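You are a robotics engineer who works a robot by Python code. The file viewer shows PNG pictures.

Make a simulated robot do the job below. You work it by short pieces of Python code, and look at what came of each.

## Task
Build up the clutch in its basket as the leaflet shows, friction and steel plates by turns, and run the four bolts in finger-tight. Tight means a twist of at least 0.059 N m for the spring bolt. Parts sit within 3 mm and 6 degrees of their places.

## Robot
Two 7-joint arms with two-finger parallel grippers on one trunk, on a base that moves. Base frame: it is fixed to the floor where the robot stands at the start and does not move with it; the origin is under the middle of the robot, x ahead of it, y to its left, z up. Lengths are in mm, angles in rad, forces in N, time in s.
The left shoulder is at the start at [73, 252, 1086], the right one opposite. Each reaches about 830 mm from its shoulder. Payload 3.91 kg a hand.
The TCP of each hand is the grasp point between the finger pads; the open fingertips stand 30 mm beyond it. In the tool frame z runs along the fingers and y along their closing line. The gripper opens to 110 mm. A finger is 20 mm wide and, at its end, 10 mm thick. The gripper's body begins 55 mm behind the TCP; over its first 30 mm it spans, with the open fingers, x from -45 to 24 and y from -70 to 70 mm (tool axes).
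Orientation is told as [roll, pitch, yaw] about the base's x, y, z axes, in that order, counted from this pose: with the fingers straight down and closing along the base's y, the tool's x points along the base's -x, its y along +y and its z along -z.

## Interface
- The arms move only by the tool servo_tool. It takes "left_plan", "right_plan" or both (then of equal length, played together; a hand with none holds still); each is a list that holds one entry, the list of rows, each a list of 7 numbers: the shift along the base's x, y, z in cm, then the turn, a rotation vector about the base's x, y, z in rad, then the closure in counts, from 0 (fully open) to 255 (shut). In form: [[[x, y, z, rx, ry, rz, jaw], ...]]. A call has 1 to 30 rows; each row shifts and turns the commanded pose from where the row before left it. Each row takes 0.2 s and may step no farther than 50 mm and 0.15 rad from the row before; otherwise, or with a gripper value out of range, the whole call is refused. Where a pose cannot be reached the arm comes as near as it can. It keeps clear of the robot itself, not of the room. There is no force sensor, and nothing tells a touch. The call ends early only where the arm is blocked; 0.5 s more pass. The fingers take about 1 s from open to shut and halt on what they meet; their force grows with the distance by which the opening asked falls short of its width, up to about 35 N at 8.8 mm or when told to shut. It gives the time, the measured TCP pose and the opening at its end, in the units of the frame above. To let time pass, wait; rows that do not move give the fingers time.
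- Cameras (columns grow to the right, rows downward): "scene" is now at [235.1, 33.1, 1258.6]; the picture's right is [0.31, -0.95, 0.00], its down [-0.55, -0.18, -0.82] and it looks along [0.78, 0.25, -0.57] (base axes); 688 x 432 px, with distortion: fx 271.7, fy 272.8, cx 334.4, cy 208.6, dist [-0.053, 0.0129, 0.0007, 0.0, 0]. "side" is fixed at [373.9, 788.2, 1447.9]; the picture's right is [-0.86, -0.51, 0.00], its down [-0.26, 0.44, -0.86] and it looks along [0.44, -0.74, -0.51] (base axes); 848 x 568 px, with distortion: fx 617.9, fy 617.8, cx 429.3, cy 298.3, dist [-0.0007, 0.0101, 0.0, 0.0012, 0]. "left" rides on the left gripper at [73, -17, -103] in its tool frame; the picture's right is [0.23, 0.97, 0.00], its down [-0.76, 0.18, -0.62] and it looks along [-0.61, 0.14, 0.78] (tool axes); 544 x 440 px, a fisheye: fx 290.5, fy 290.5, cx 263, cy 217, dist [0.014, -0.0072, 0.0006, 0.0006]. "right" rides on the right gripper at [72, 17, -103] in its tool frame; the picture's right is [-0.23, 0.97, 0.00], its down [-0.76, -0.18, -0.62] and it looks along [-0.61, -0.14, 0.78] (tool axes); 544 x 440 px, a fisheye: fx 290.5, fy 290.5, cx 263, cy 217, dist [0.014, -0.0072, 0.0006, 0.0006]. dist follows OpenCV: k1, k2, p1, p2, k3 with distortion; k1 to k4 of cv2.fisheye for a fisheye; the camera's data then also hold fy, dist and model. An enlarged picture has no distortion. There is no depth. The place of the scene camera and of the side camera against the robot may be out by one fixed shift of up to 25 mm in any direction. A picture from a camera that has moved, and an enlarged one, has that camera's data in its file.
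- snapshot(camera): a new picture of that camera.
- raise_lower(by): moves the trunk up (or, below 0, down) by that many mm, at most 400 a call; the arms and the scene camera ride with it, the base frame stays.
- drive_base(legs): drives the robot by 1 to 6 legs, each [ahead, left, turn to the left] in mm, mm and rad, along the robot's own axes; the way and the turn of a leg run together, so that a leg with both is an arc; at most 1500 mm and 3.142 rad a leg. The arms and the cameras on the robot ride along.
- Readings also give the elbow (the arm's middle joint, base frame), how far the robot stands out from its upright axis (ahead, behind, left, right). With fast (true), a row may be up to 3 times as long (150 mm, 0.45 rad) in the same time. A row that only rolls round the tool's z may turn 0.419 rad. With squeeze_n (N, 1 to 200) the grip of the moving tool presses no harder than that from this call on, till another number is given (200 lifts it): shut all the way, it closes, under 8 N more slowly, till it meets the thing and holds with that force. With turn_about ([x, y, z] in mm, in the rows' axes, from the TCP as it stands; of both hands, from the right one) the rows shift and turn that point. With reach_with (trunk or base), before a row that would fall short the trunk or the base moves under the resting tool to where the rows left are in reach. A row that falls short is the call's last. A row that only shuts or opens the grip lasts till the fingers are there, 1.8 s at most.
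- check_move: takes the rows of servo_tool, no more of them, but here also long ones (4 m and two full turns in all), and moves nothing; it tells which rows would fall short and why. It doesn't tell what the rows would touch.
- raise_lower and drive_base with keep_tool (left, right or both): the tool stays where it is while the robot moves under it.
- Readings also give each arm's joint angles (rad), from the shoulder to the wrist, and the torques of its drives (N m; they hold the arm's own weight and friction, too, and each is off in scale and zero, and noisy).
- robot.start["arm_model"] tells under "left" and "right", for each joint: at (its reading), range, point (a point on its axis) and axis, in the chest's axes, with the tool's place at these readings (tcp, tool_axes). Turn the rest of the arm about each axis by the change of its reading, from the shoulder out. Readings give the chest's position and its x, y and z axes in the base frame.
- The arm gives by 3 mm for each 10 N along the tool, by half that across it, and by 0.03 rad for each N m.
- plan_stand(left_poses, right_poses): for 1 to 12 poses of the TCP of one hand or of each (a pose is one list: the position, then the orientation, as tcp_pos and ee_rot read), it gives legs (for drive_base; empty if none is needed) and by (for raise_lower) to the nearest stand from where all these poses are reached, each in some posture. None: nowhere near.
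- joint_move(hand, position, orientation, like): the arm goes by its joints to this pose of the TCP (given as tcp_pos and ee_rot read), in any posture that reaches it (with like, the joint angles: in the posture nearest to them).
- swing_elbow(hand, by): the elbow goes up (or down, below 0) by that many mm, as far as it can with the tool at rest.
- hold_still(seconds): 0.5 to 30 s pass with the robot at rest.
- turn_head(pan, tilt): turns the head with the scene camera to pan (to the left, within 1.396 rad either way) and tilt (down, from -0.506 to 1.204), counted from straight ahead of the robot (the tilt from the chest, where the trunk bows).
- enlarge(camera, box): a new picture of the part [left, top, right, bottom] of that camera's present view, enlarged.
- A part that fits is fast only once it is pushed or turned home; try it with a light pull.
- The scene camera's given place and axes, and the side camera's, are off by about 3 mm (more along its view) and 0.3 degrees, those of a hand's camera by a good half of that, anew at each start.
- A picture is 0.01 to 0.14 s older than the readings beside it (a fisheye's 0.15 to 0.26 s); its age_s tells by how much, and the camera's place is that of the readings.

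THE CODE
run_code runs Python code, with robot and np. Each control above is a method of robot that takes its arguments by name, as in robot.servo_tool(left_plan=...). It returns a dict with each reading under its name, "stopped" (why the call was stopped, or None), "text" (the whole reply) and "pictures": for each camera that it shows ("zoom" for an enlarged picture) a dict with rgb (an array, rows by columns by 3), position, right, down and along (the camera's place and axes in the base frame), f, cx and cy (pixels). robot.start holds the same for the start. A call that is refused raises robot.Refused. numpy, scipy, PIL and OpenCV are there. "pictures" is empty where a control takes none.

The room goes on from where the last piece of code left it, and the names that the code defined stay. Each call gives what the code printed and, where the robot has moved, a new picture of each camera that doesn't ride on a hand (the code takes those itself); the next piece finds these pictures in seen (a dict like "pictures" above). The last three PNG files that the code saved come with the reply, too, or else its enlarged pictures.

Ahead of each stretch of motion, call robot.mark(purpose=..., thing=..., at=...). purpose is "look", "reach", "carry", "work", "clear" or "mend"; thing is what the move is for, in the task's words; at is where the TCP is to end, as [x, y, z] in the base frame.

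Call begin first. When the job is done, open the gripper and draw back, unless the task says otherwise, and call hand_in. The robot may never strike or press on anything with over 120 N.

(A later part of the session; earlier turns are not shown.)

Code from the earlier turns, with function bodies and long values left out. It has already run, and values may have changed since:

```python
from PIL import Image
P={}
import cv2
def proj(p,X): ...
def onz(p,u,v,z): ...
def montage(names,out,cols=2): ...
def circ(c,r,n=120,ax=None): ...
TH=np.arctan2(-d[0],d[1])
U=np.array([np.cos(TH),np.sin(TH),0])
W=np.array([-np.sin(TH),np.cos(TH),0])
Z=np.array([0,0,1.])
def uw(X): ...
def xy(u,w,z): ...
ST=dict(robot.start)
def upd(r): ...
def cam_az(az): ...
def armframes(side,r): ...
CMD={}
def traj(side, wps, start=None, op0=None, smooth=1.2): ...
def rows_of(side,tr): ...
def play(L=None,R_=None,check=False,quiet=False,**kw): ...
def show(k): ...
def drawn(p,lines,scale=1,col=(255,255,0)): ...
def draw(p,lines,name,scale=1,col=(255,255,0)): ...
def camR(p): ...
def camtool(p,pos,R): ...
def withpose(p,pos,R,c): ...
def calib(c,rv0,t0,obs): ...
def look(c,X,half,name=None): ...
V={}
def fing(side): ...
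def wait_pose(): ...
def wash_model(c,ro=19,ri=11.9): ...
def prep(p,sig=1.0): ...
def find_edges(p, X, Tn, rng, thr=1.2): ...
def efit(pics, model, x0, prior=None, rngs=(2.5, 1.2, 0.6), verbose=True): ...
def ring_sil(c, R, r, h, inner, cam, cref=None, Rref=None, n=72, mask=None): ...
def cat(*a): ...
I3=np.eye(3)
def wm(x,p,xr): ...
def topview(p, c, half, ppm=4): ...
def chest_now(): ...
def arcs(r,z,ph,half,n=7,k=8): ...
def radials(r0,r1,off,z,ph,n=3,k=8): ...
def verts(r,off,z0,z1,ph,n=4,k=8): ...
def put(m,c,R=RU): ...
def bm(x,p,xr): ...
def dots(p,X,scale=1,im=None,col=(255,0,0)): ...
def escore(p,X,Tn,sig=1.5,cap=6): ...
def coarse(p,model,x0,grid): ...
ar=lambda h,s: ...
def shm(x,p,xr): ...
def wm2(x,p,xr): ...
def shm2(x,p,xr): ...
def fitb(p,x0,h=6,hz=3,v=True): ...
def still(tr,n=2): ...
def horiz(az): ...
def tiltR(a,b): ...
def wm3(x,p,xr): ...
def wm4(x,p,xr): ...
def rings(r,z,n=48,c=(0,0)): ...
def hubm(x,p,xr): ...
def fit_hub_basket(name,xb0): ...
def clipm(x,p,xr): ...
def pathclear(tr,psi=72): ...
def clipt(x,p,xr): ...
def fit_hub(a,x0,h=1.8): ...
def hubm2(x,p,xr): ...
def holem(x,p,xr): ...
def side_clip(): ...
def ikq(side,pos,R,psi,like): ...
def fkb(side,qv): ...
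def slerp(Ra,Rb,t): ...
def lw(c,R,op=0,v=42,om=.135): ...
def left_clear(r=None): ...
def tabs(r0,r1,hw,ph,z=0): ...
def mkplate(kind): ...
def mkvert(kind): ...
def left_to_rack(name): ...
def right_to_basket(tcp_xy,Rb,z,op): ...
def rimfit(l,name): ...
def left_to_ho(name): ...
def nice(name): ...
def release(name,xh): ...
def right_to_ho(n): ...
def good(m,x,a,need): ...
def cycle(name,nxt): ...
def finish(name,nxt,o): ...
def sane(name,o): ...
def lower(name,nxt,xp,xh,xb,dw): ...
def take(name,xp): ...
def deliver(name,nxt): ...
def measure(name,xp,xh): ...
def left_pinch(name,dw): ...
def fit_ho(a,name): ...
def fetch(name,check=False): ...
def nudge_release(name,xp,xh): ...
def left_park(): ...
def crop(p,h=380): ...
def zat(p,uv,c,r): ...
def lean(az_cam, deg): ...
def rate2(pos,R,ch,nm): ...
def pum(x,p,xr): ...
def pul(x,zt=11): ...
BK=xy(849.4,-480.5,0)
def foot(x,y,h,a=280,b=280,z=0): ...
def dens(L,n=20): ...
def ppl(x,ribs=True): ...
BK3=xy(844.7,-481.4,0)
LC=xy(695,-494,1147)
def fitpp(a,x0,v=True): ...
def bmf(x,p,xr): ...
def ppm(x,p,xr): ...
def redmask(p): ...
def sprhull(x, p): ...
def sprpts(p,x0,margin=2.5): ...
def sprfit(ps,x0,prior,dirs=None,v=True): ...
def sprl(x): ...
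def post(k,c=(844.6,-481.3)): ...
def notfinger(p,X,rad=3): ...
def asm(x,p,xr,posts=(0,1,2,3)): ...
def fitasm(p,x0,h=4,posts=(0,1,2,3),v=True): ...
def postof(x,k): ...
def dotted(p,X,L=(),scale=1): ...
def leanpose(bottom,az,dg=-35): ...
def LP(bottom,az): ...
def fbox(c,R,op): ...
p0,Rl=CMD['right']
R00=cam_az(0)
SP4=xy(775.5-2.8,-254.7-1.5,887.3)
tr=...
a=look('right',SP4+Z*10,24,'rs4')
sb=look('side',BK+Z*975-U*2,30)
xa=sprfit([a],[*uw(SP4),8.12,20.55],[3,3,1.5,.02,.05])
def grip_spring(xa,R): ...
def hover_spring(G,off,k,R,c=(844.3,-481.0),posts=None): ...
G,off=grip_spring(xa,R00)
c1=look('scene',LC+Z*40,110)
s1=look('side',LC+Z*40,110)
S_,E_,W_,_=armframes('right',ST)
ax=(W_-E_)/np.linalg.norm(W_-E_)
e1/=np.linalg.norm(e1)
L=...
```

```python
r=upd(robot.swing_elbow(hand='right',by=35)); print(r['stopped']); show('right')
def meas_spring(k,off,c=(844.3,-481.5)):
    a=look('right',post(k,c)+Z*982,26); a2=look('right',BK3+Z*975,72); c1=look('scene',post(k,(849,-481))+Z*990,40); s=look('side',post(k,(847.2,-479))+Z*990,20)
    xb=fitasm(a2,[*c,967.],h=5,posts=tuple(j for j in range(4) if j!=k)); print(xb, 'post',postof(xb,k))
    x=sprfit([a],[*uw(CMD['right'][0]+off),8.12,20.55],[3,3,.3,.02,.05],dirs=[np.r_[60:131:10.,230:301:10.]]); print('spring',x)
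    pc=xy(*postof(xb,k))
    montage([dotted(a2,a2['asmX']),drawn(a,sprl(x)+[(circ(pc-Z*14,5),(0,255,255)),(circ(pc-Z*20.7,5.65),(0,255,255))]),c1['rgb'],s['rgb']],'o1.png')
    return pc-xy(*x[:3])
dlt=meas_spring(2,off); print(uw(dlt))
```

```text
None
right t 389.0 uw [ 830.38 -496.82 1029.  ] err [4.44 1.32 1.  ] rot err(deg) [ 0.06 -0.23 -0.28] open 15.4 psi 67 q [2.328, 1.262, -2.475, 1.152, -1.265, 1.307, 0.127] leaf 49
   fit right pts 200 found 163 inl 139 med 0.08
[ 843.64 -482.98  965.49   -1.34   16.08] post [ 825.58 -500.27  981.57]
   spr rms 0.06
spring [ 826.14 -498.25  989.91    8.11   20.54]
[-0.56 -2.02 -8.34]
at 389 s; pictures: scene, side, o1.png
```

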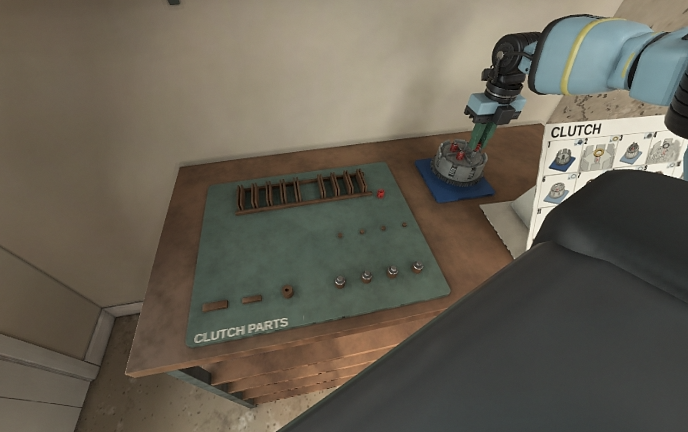

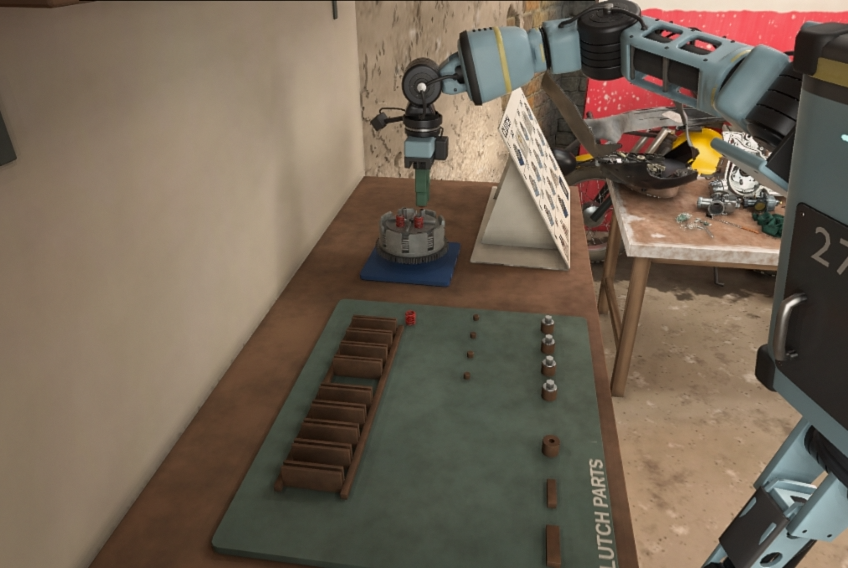

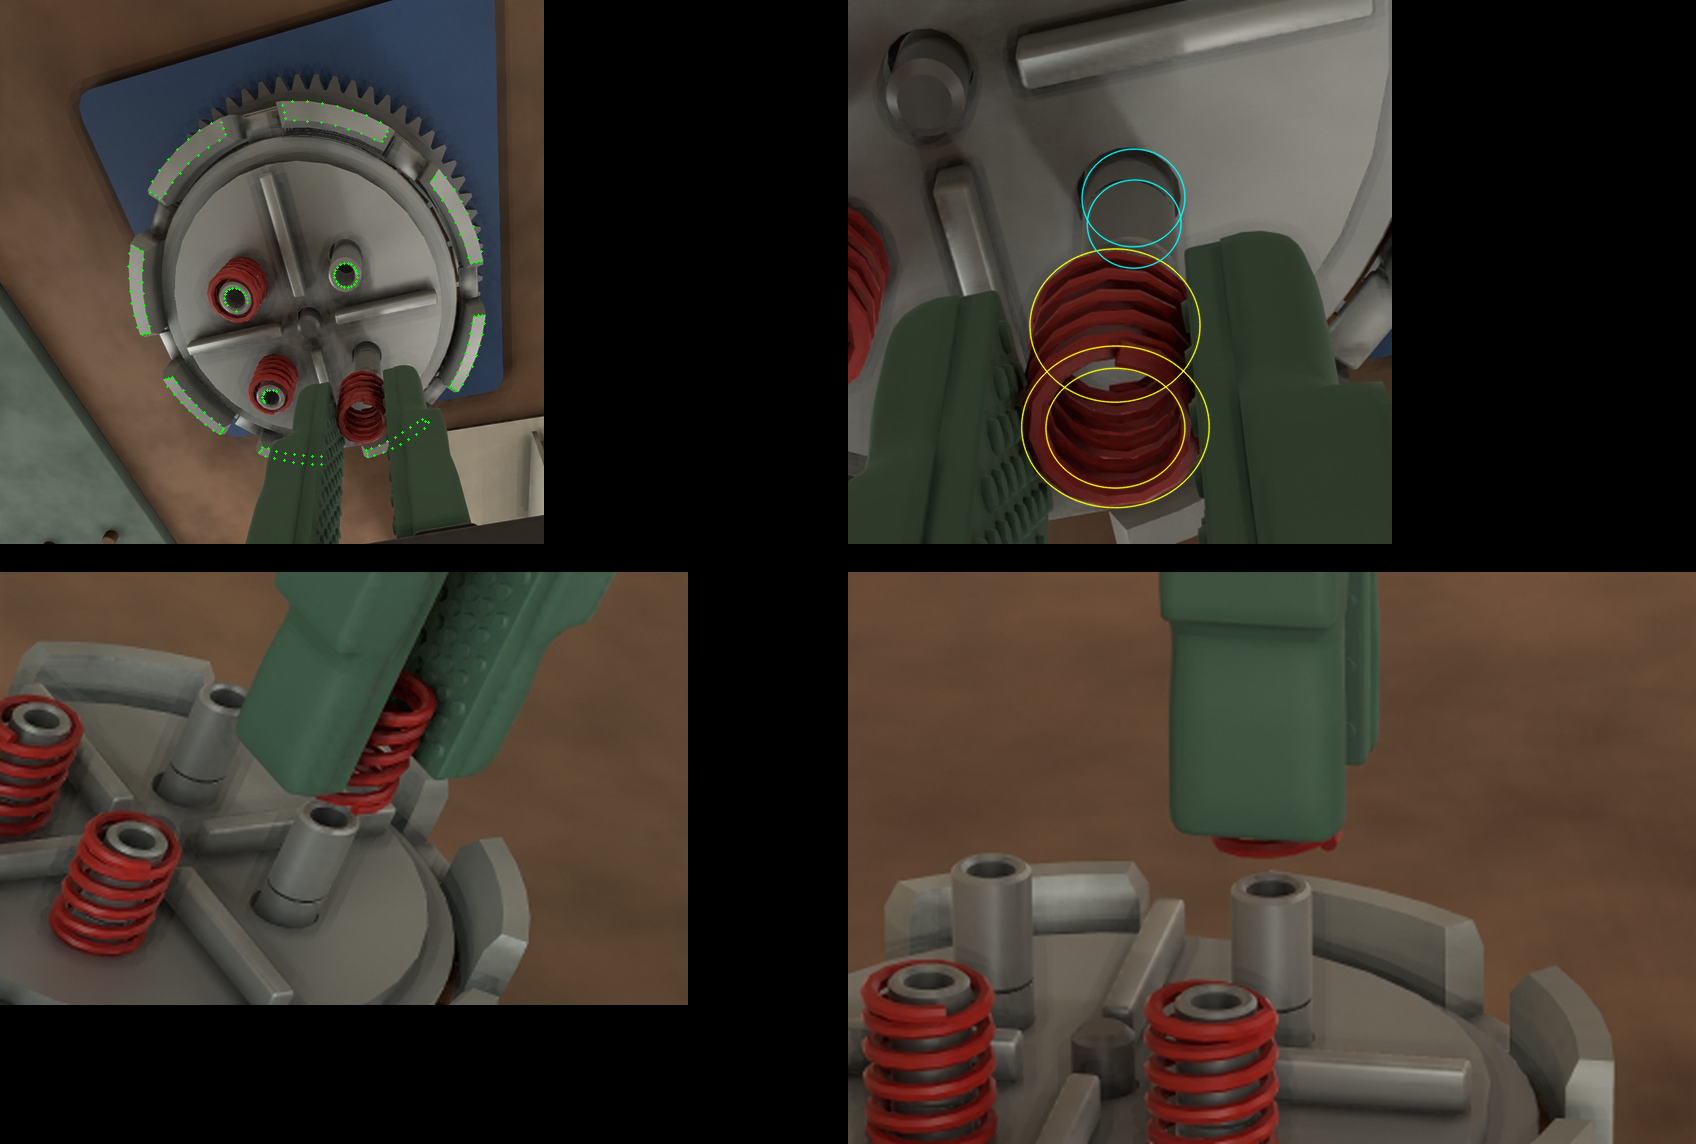

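```python
def set_spring(du,dw,zend,k):
    p0,R=CMD['right']; T=p0*[1,1,0]+xy(du,dw,0)
    play(R_=still(traj('right',[(T+Z*(p0[2]-4),R,0,4),(T+Z*zend,R,0,8)]),2))
    a=look('right',post(k)+Z*972,26); c1=look('scene',post(k,(849,-481))+Z*980,40); s=look('side',post(k,(847.2,-479))+Z*978,20)
    montage([a['rgb'],s['rgb'],c1['rgb']],'o1.png')
set_spring(0.3,-1.9,1000.3,2)
```

```text
right t 390.7 uw [ 831.26 -497.83 1004.2 ] err [5.02 2.21 3.9 ] rot err(deg) [ 0.17 -0.57 -0.05] open 15.4 psi 69 q [2.154, 1.283, -2.311, 1.131, -1.306, 1.283, 0.124] leaf 26
at 391 s; pictures: scene, side, o1.png
```

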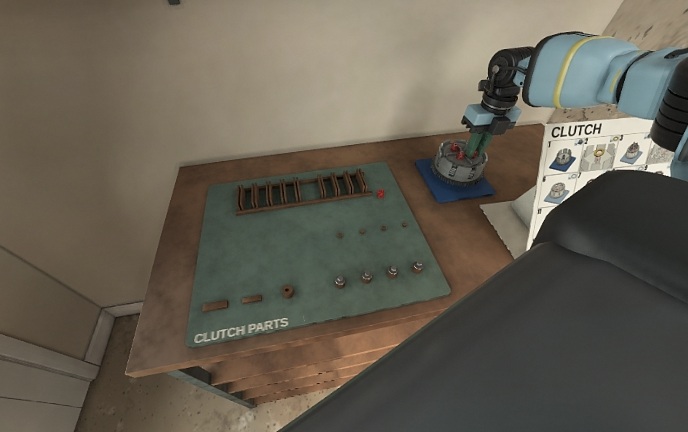

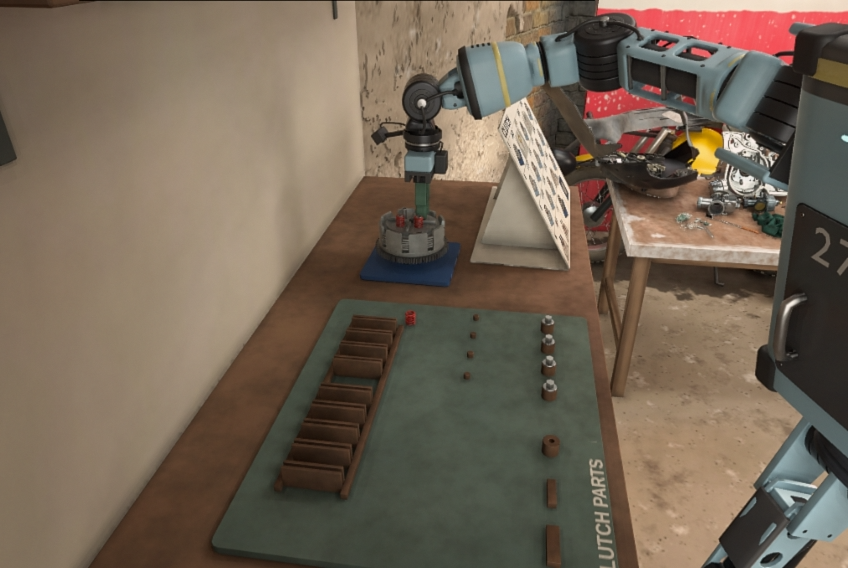

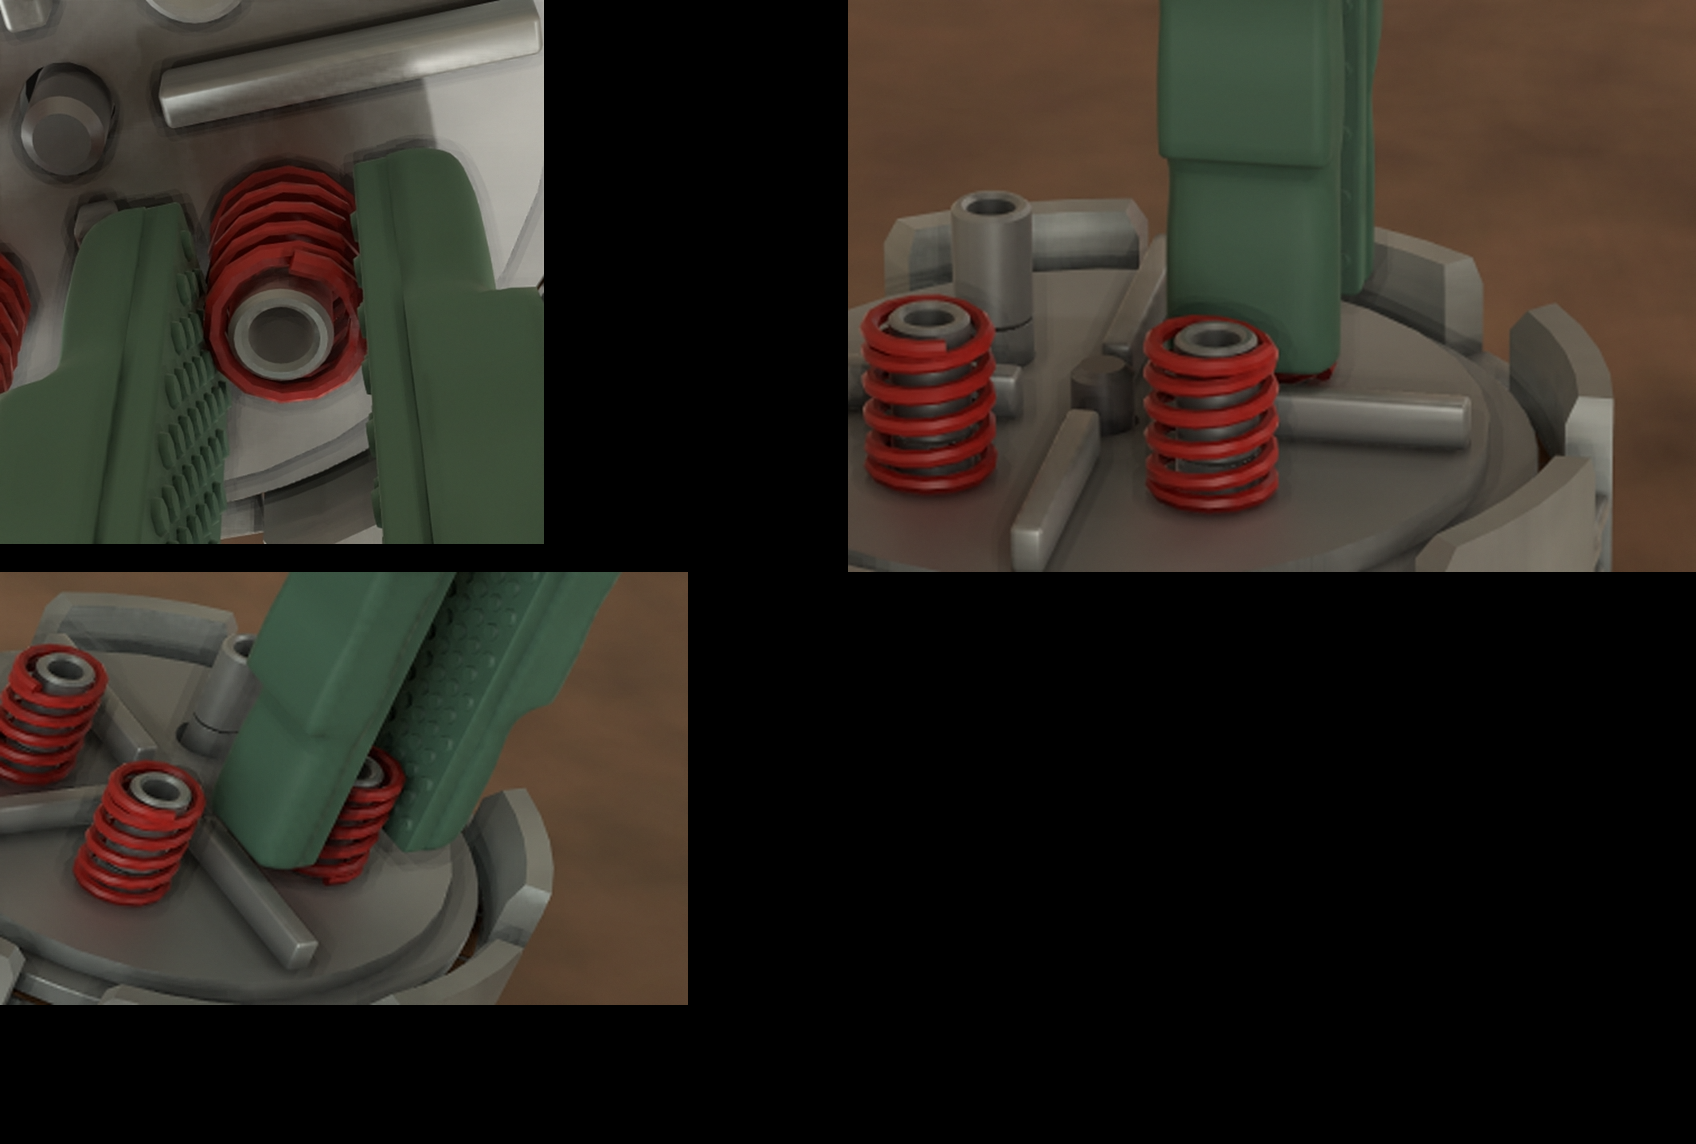

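```python
p0,R=CMD['right']
SP3=xy(807.6,-250.8,887.2)
tr=traj('right',[(p0+Z*22,R,24,14),(p0+Z*36+W*14,R,24,24),(xy(815,-370,1028),R,32,44),(SP3+Z*85-W*8,R,32,40),(SP3+Z*66,R,32,24),(SP3+Z*43,R,32,15)],op0=24)
print(len(tr),pathclear(tr,76))
if play(R_=[(p0,R,24)]+tr,check=True):
    robot.mark(purpose='clear',thing='spring',at=[float(v) for v in p0+Z*30])
    r=play(R_=[(p0,R,24)],quiet=True); print(ST['right_opening'])
    robot.mark(purpose='reach',thing='spring',at=[float(v) for v in SP3+Z*38])
    r=play(R_=still(tr,2))
a=look('right',SP3+Z*10,24,'rs3'); c1=look('scene',xy(811,-251,900),45)
xa=sprfit([a],[*uw(SP3),8.12,20.55],[3,3,1.5,.02,.05]); print(xa)
montage([drawn(a,sprl(xa)+fing('right')),c1['rgb']],'o1.png')
```

```text
12 [(20, 60), (42, 64), (49, 92), (62, 126), (70, 174), (59, 182)]
check 13 rows: every row is in reach
23.8
right t 394.2 uw [ 812.18 -249.6   932.2 ] err [4.58 1.2  2.  ] rot err(deg) [ 0.   -0.52  0.17] open 31.4 psi 66 q [1.913, 0.986, -2.168, 1.501, -1.454, 1.096, 0.813] leaf 80
   spr rms 0.05
[ 807.17 -252.24  887.07    8.12   20.55]
at 394 s; pictures: scene, side, o1.png
```

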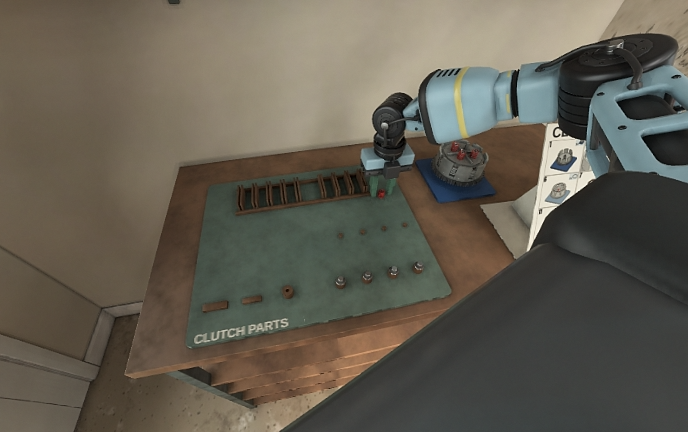

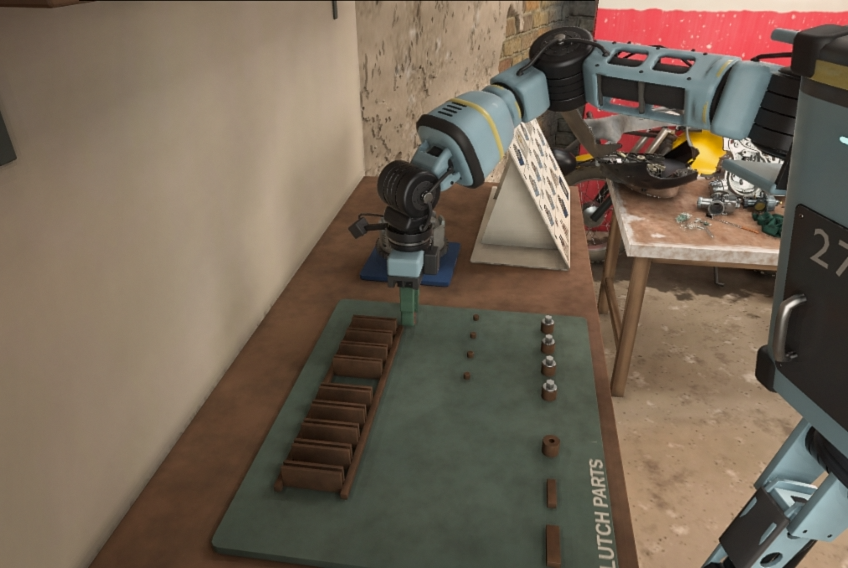

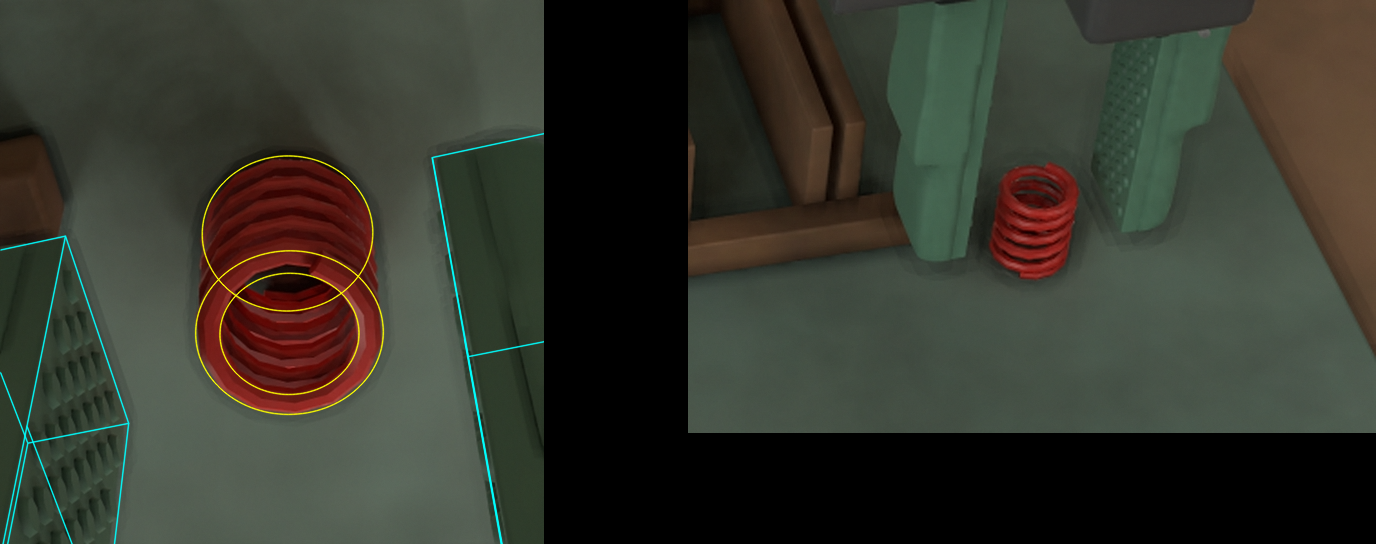

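```python
a3=look('right',xy(815,-228,893),16)
Image.fromarray(drawn(a3,fing('right'))).save('o1.png')
for z_ in (887,893,895): print(z_,[uw(onz(a,*q,z_)).round(1) for q in ((63,200),(60,235),(42,137))])
s=V['ss34']; print([uw(onz(s,*q,z_)).round(1) for q,z_ in (((232,382),897),((232,382),895),((233,440),889))])
```

```text
887 [array([ 815. , -232.3,  887. ]), array([ 811.6, -230.9,  887. ]), array([ 821.5, -232.3,  887. ])]
893 [array([ 817.7, -233.7,  893. ]), array([ 814.4, -232.4,  893. ]), array([ 823.9, -233.7,  893. ])]
895 [array([ 818.6, -234.2,  895. ]), array([ 815.3, -232.9,  895. ]), array([ 824.7, -234.2,  895. ])]
[array([ 818.7, -232. ,  897. ]), array([ 819.3, -234.9,  895. ]), array([ 818.9, -232.3,  889. ])]
at 394 s; pictures: o1.png
```

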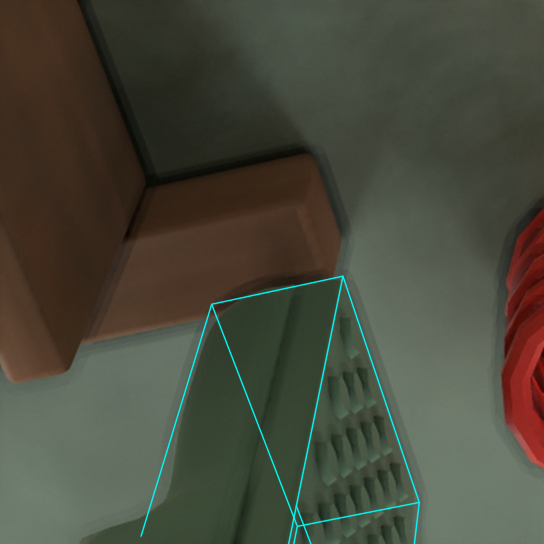

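```python
G=xy(xa[0]-1.5,xa[1],xa[2]+39.5)
tr=traj('right',[(G,R00,24,4)])+[(G,R00,0)]
r=play(R_=still(tr,1),squeeze_n=15)
a=look('right',G-Z*28,24); x=sprfit([a],[*xa[:3],8.12,20.55],[3,3,.3,.02,.05],dirs=[np.r_[60:131:10.,230:301:10.]]); print('in hand',x)
off=xy(*x[:3])-G
def notfinger(p,X,rad=3):
    im=p['rgb'].astype(float); g=((im[...,1]>im[...,0]*1.12+2)&(im[...,1]>im[...,2]*1.12))|(redmask(p)>0)
    g=cv2.dilate(g.astype(np.uint8),np.ones((2*rad+1,2*rad+1),np.uint8)); uv=np.round(proj(p,X)).astype(int); H,Wd=g.shape
    ins=(uv[:,0]>=0)&(uv[:,0]<Wd)&(uv[:,1]>=0)&(uv[:,1]<H); o=np.zeros(len(X),bool); o[ins]=g[uv[ins,1],uv[ins,0]]==0
    if 'cmd' in p:
        P0,R0_=p['cmd']; c=(p['position']-P0)@R0_; Y=(X-P0)@R0_; t=(-55-c[2])/(Y[:,2]-c[2]); xx=c[0]+t*(Y[:,0]-c[0]); o&=xx>27
    return o
if 14.5<ST['right_opening']<17: dlt=hover_spring(G,off,3,R00,c=(844.3,-482.2)); print(uw(dlt))
```

```text
right t 396.0 uw [ 810.29 -251.85  928.7 ] err [4.62 0.38 2.13] rot err(deg) [ 0.   -0.52  0.17] open 15.9 psi 66 q [1.906, 0.991, -2.169, 1.506, -1.459, 1.089, 0.815] leaf 78
   spr rms 0.07
in hand [ 807.51 -252.24  887.3     8.13   20.57]
12 [(64, 122), (58, 102), (47, 98)]
check 12 rows: every row is in reach
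right t 399.0 uw [ 864.83 -500.02 1029.8 ] err [5.12 0.27 1.8 ] rot err(deg) [ 0.   -0.52  0.17] open 15.9 psi 73 q [1.991, 1.18, -2.079, 0.908, -1.318, 1.388, 0.031] leaf 47
   fit right pts 152 found 143 inl 115 med 0.09
[ 843.99 -481.52  966.72   -1.58   16.07] post [ 861.2  -499.65  982.79]
   spr rms 0.41
spring [ 868.48 -502.37 1004.94    8.14   20.58]
[ -7.28   2.72 -22.14]
at 399 s; pictures: scene, side, o1.png
```

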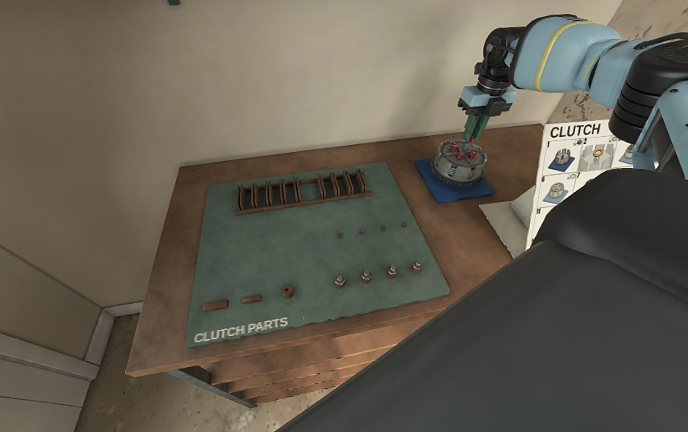

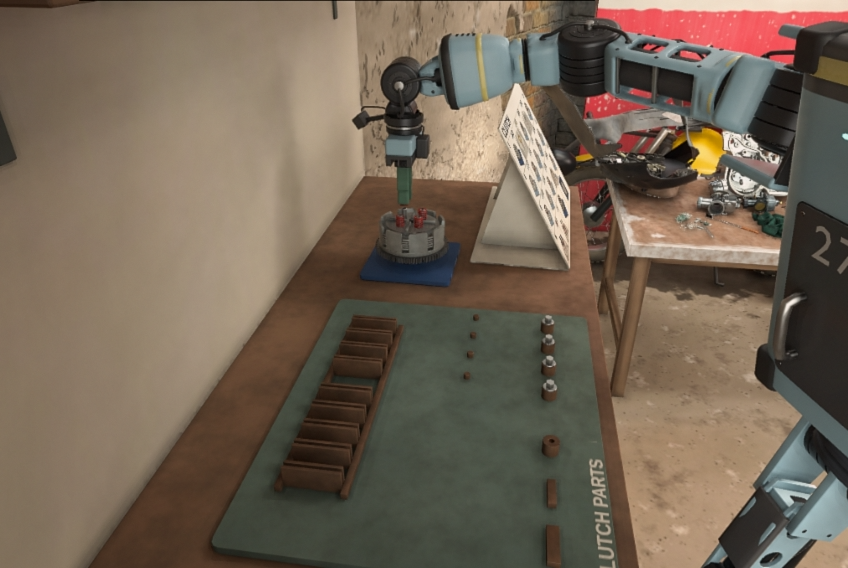

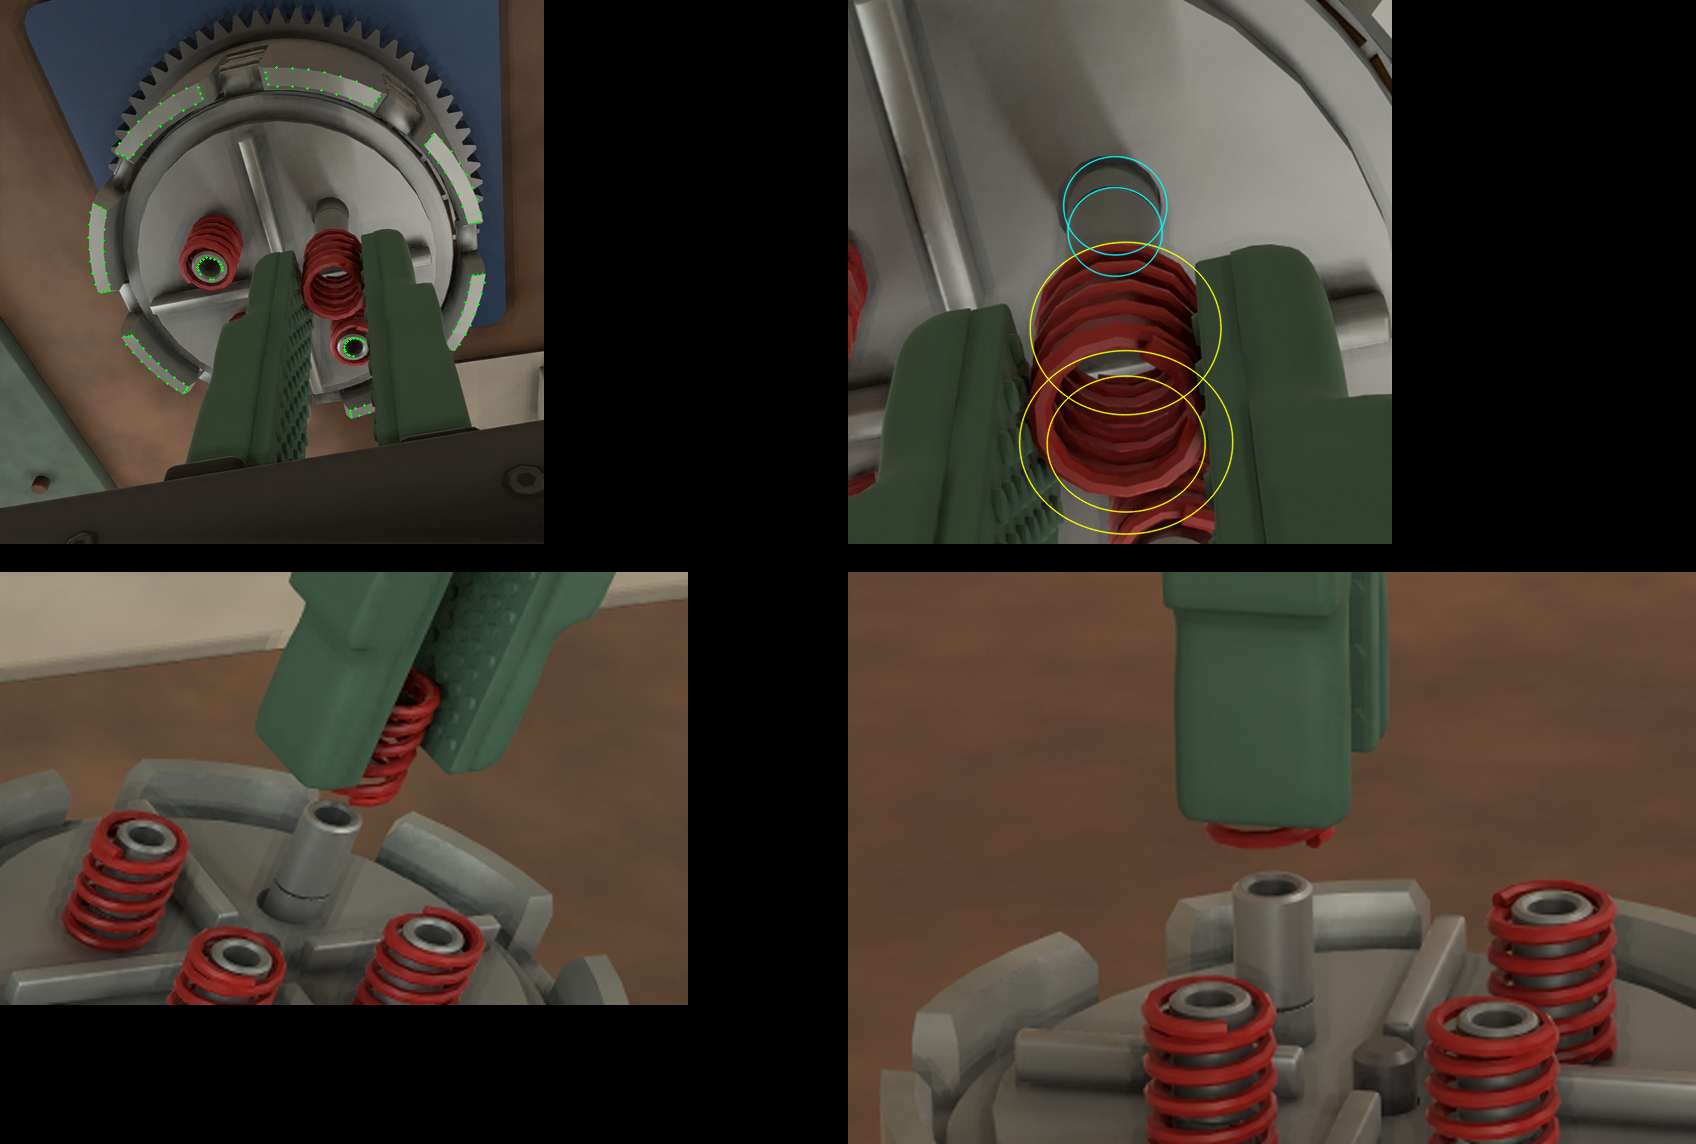

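```python
print(uw(CMD['right'][0]+off))
set_spring(-0.3,0.65,1001.8,3)
```

```text
[ 861.56 -500.29  988.73]
right t 400.4 uw [ 863.42 -498.46 1004.8 ] err [4.   1.18 3.  ] rot err(deg) [ 0.   -0.52  0.17] open 15.9 psi 70 q [1.927, 1.176, -2.075, 0.902, -1.297, 1.33, 0.026] leaf 30
at 400 s; pictures: scene, side, o1.png
```

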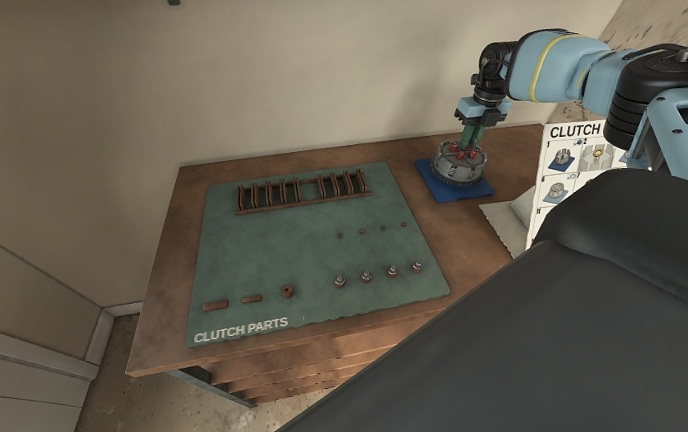

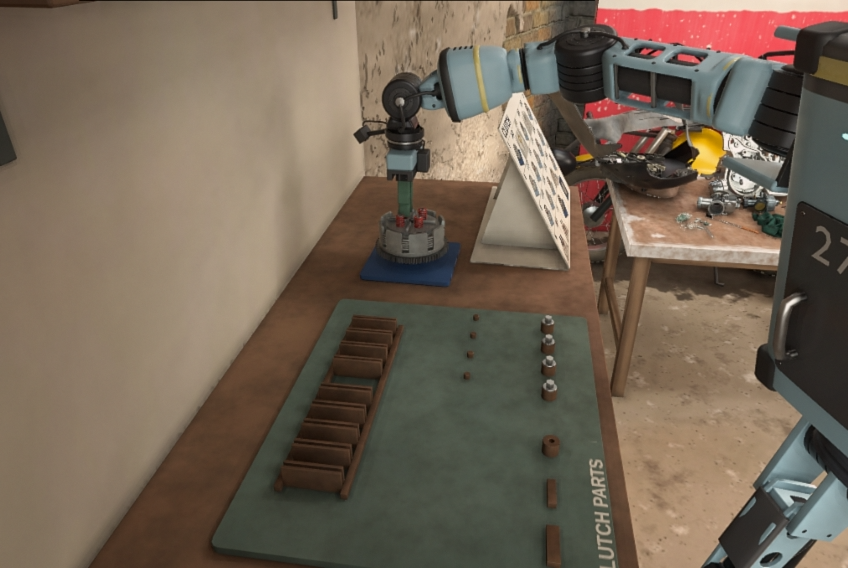

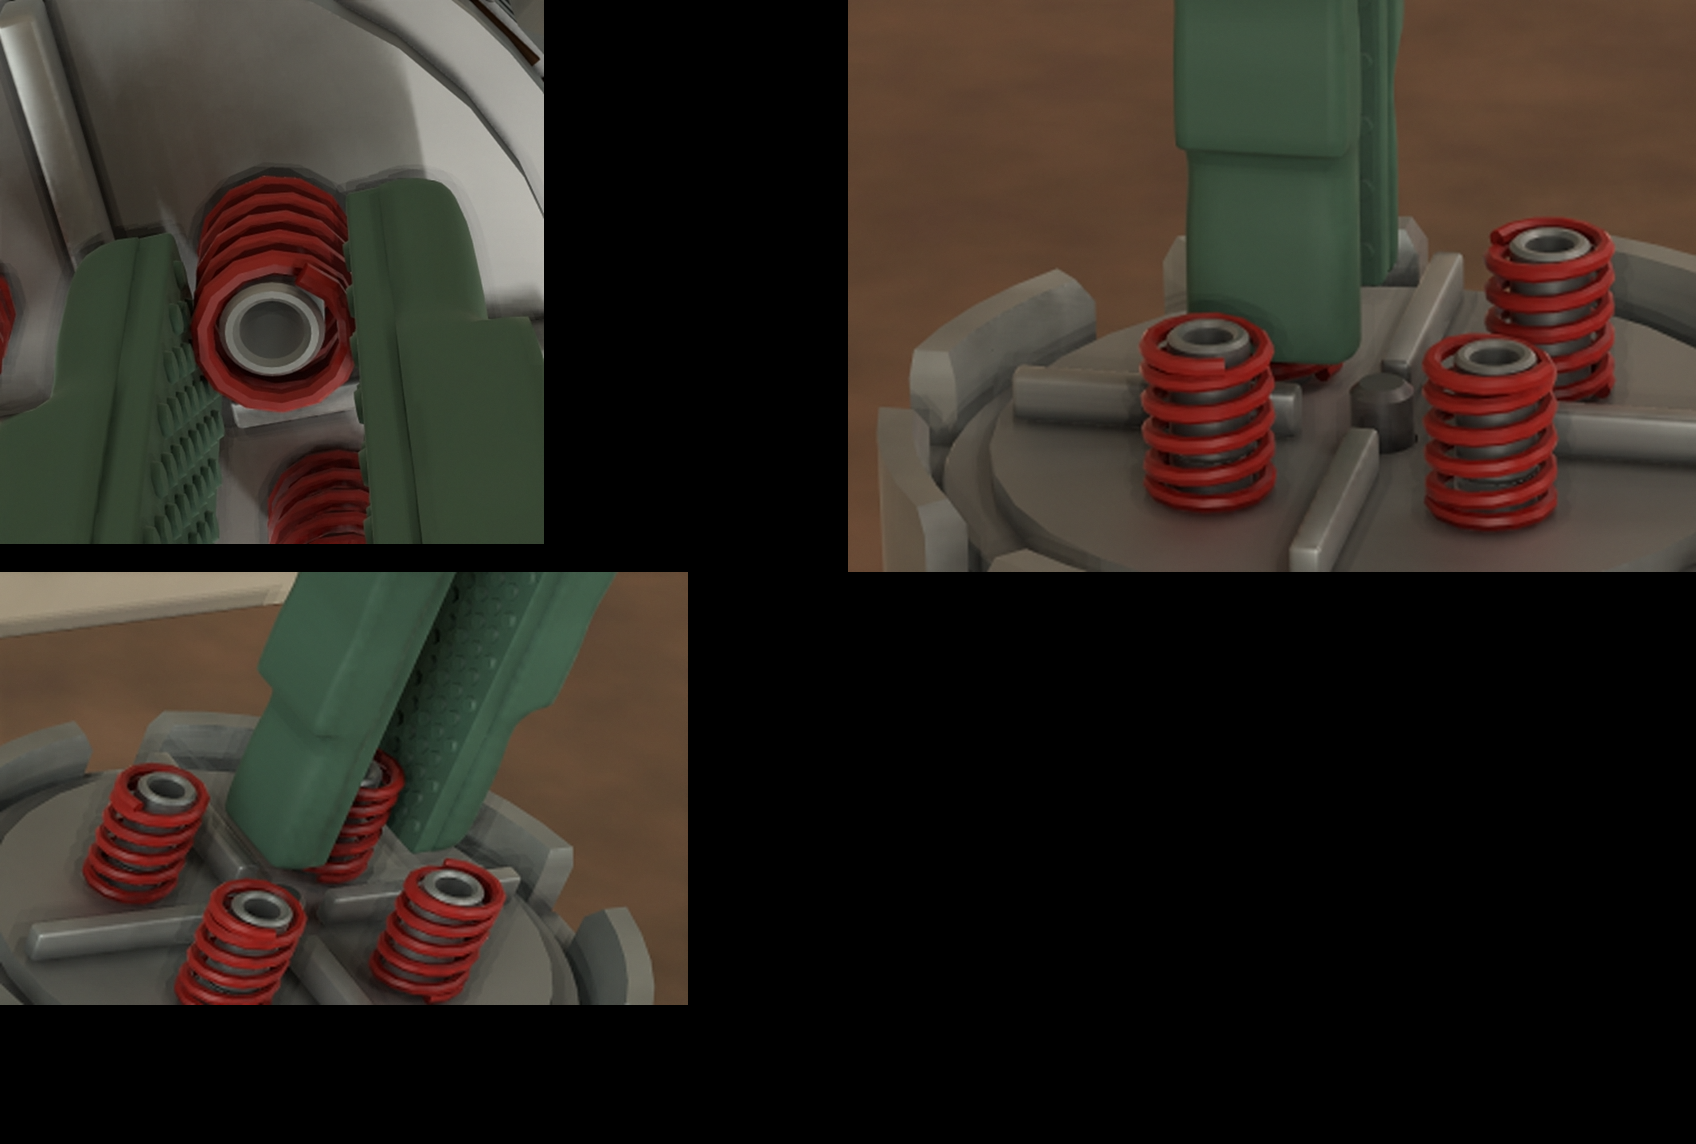

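```python
BOL=[(591.7,-96.5),(592,-151.5),(591.8,-206),(591.7,-260.5)]
ims=[]
for i,b in enumerate(BOL):
    s=look('side',xy(*b,905),16,'sb%d'%i); c=look('scene',xy(*b,905),18,'cb%d'%i); ims+=[s['rgb'][:,170:680],c['rgb'][:,100:600]]
montage(ims,'o1.png',4)
c=look('scene',xy(600,-560,960),70); Image.fromarray(c['rgb']).save('o2.png')
```

```text
at 400 s; pictures: o2.png
```

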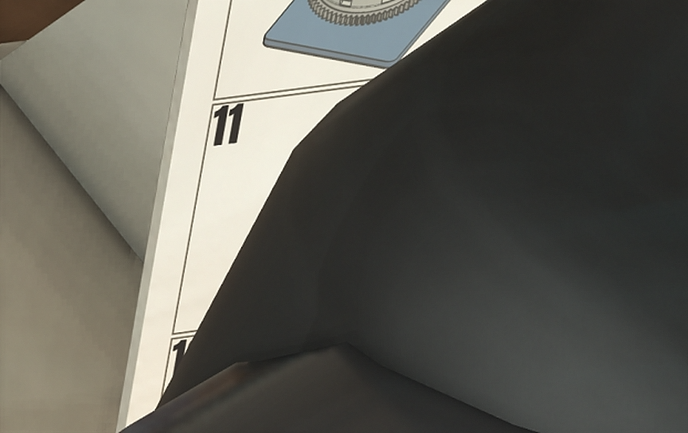

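```python
montage([im[60:460] if k%2==0 else im[:400] for k,im in enumerate(ims[:4])],'o1.png',2)
montage([im[60:460] if k%2==0 else im[:400] for k,im in enumerate(ims[4:])],'o2.png',2)
Image.fromarray(P['lf_bot']['rgb']).save('o3.png')
```

```text
at 400 s; pictures: o1.png, o2.png, o3.png
```

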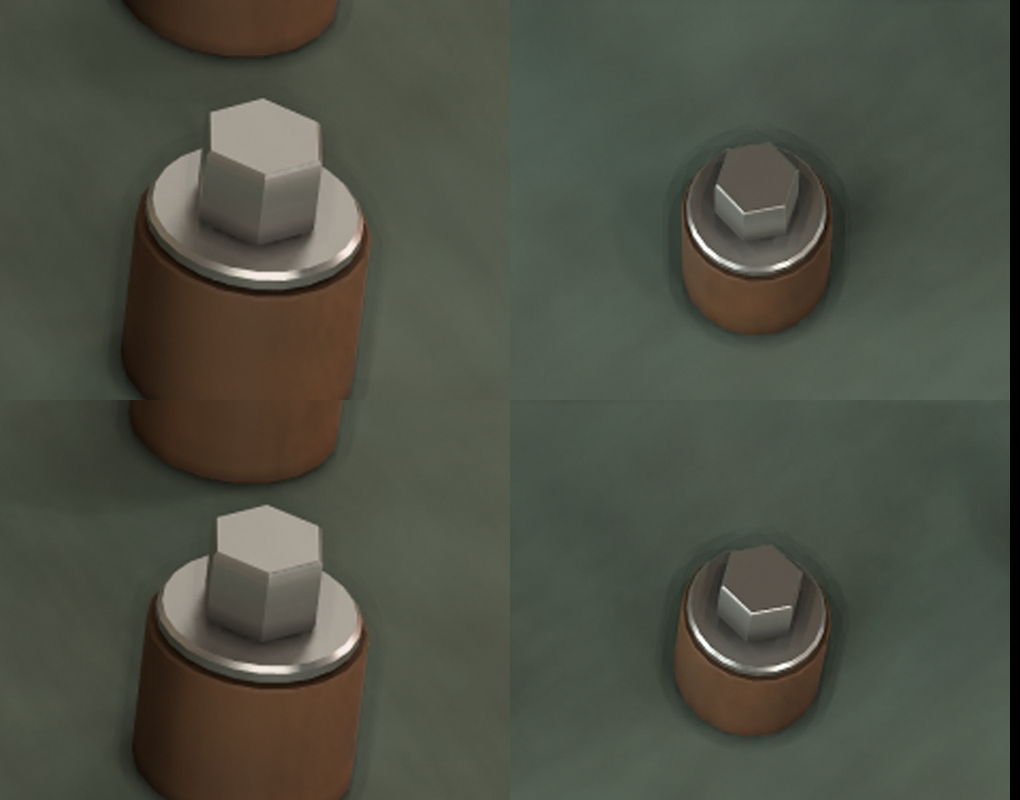

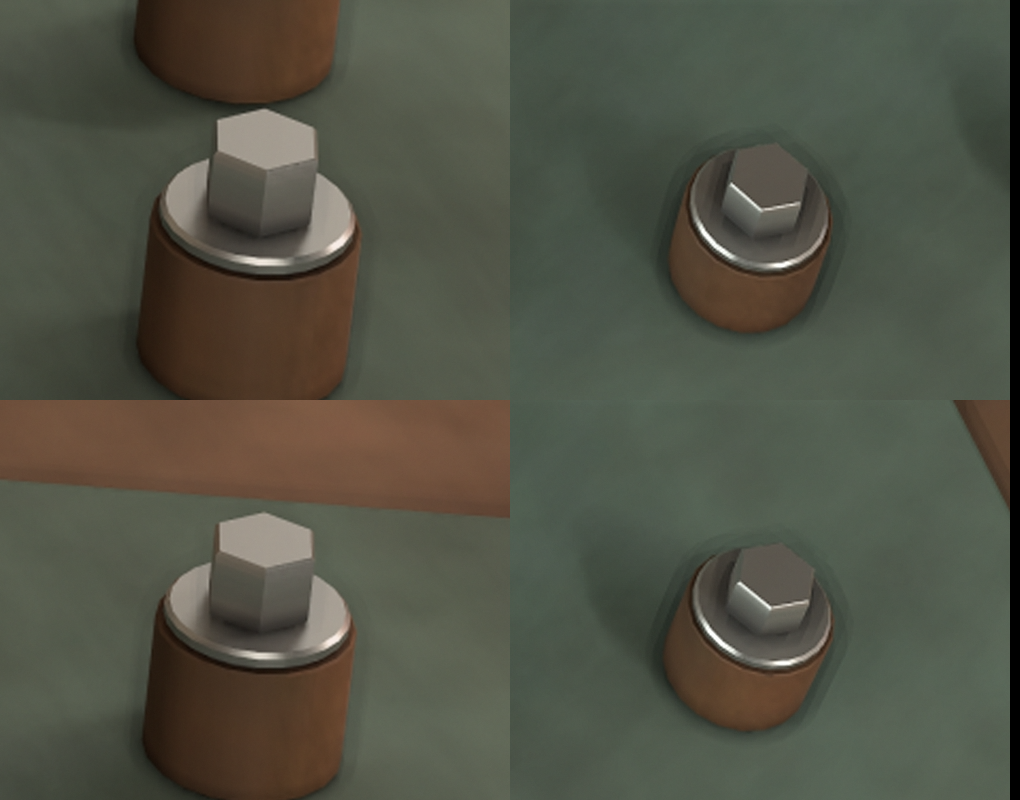

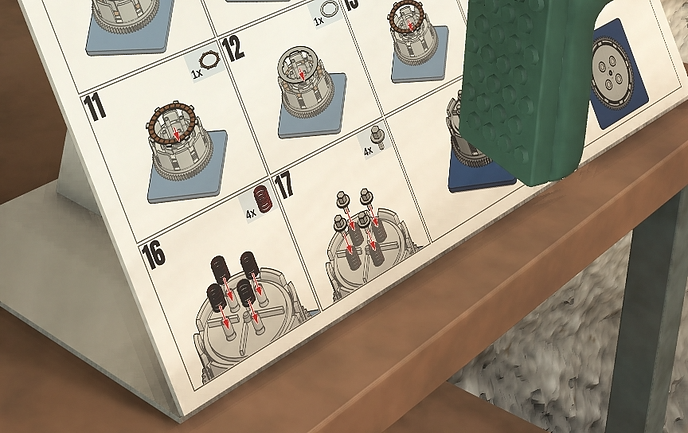

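```python
def hexpts(x,n=5,dz=0):
    u,w,z,ph,af=x[:5]; X=[];Tn=[]
    for k in range(6):
        an=TH+np.radians(ph+60*k); nn=np.array([np.cos(an),np.sin(an),0]); t=np.array([-nn[1],nn[0],0])
        for s_ in np.linspace(-.33,.33,n)*af/np.sqrt(3): X.append(xy(u,w,z+dz)+nn*af/2+t*s_); Tn.append(t)
    return np.array(X),np.array(Tn)
def hexm(x,p,xr): return hexpts(x)
def boltm(x,p,xr):
    # u,w,z top,phase,AF,flange r,head height
    c=xy(*x[:3]); cr=xy(*xr[:3]); X,Tn=ring_sil(c-Z*x[6],I3,x[5],0,False,p['position'],n=48)
    Xr,_=ring_sil(cr-Z*xr[6],I3,xr[5],0,False,p['position'],n=48); o=p['position']; vis=np.ones(len(Xr),bool)
    for dz in np.linspace(0,xr[6],5):
        t=(cr[2]-dz-o[2])/(Xr[:,2]-o[2]); vis&=np.linalg.norm((o+(Xr-o)*t[:,None]-cr)[:,:2],axis=1)>5.2
    return cat(hexpts(x),(X[vis],Tn[vis]))
def hexl(x):
    u,w,z,ph,af=x[:5]; an=TH+np.radians(ph+30+60*np.arange(7)); H=xy(u,w,z)+np.c_[np.cos(an),np.sin(an),0*an]*af/np.sqrt(3)
    return [H,H-Z*x[6],circ(xy(u,w,z-x[6]),x[5])]
BX=[];ims=[]
for i,b in enumerate(BOL):
    s=V['sb%d'%i]; x0=[*b,915.4,0,8,7.5,7]
    x=coarse(s,hexm,x0,{0:ar(1.5,.3),1:ar(2.5,.3)})
    x=efit([s],boltm,x,prior=[3,3,.001,10,.5,.5,1],rngs=(.7,.5,.3)); print(x); BX.append(x); ims.append(drawn(s,hexl(x))[80:420,250:600])
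montage(ims,'o1.png',4)
p0,R=CMD['right']
for k in (3,):
    up=[(p0+Z*25,R,24)]
    for a1 in (165,175,-135,-150,-160):
        tr=up+[(p0+Z*25,cam_az(a),24) for a in np.linspace(0,a1,12)[1:]]
        print(a1,robot.check_move(right_plan=[rows_of('right',tr)])['text'])
```

```text
fit side pts 66 found 49 inl 46 med 0.03
[591.85 -96.22 915.4   -0.38   9.33   7.36   6.14]
   fit side pts 66 found 49 inl 45 med 0.01
[ 591.78 -151.08  915.4    -0.35    9.33    7.35    6.27]
   fit side pts 66 found 35 inl 30 med 0.05
[ 590.72 -205.96  915.4    -1.75    8.25    7.32    7.  ]
   fit side pts 66 found 48 inl 45 med 0.02
[ 591.56 -260.82  915.4    -0.32    9.36    7.47    6.58]
165 every row is in reach
175 every row is in reach
-135 every row is in reach
-150 every row is in reach
-160 every row is in reach
at 400 s; pictures: scene, side, o1.png
```

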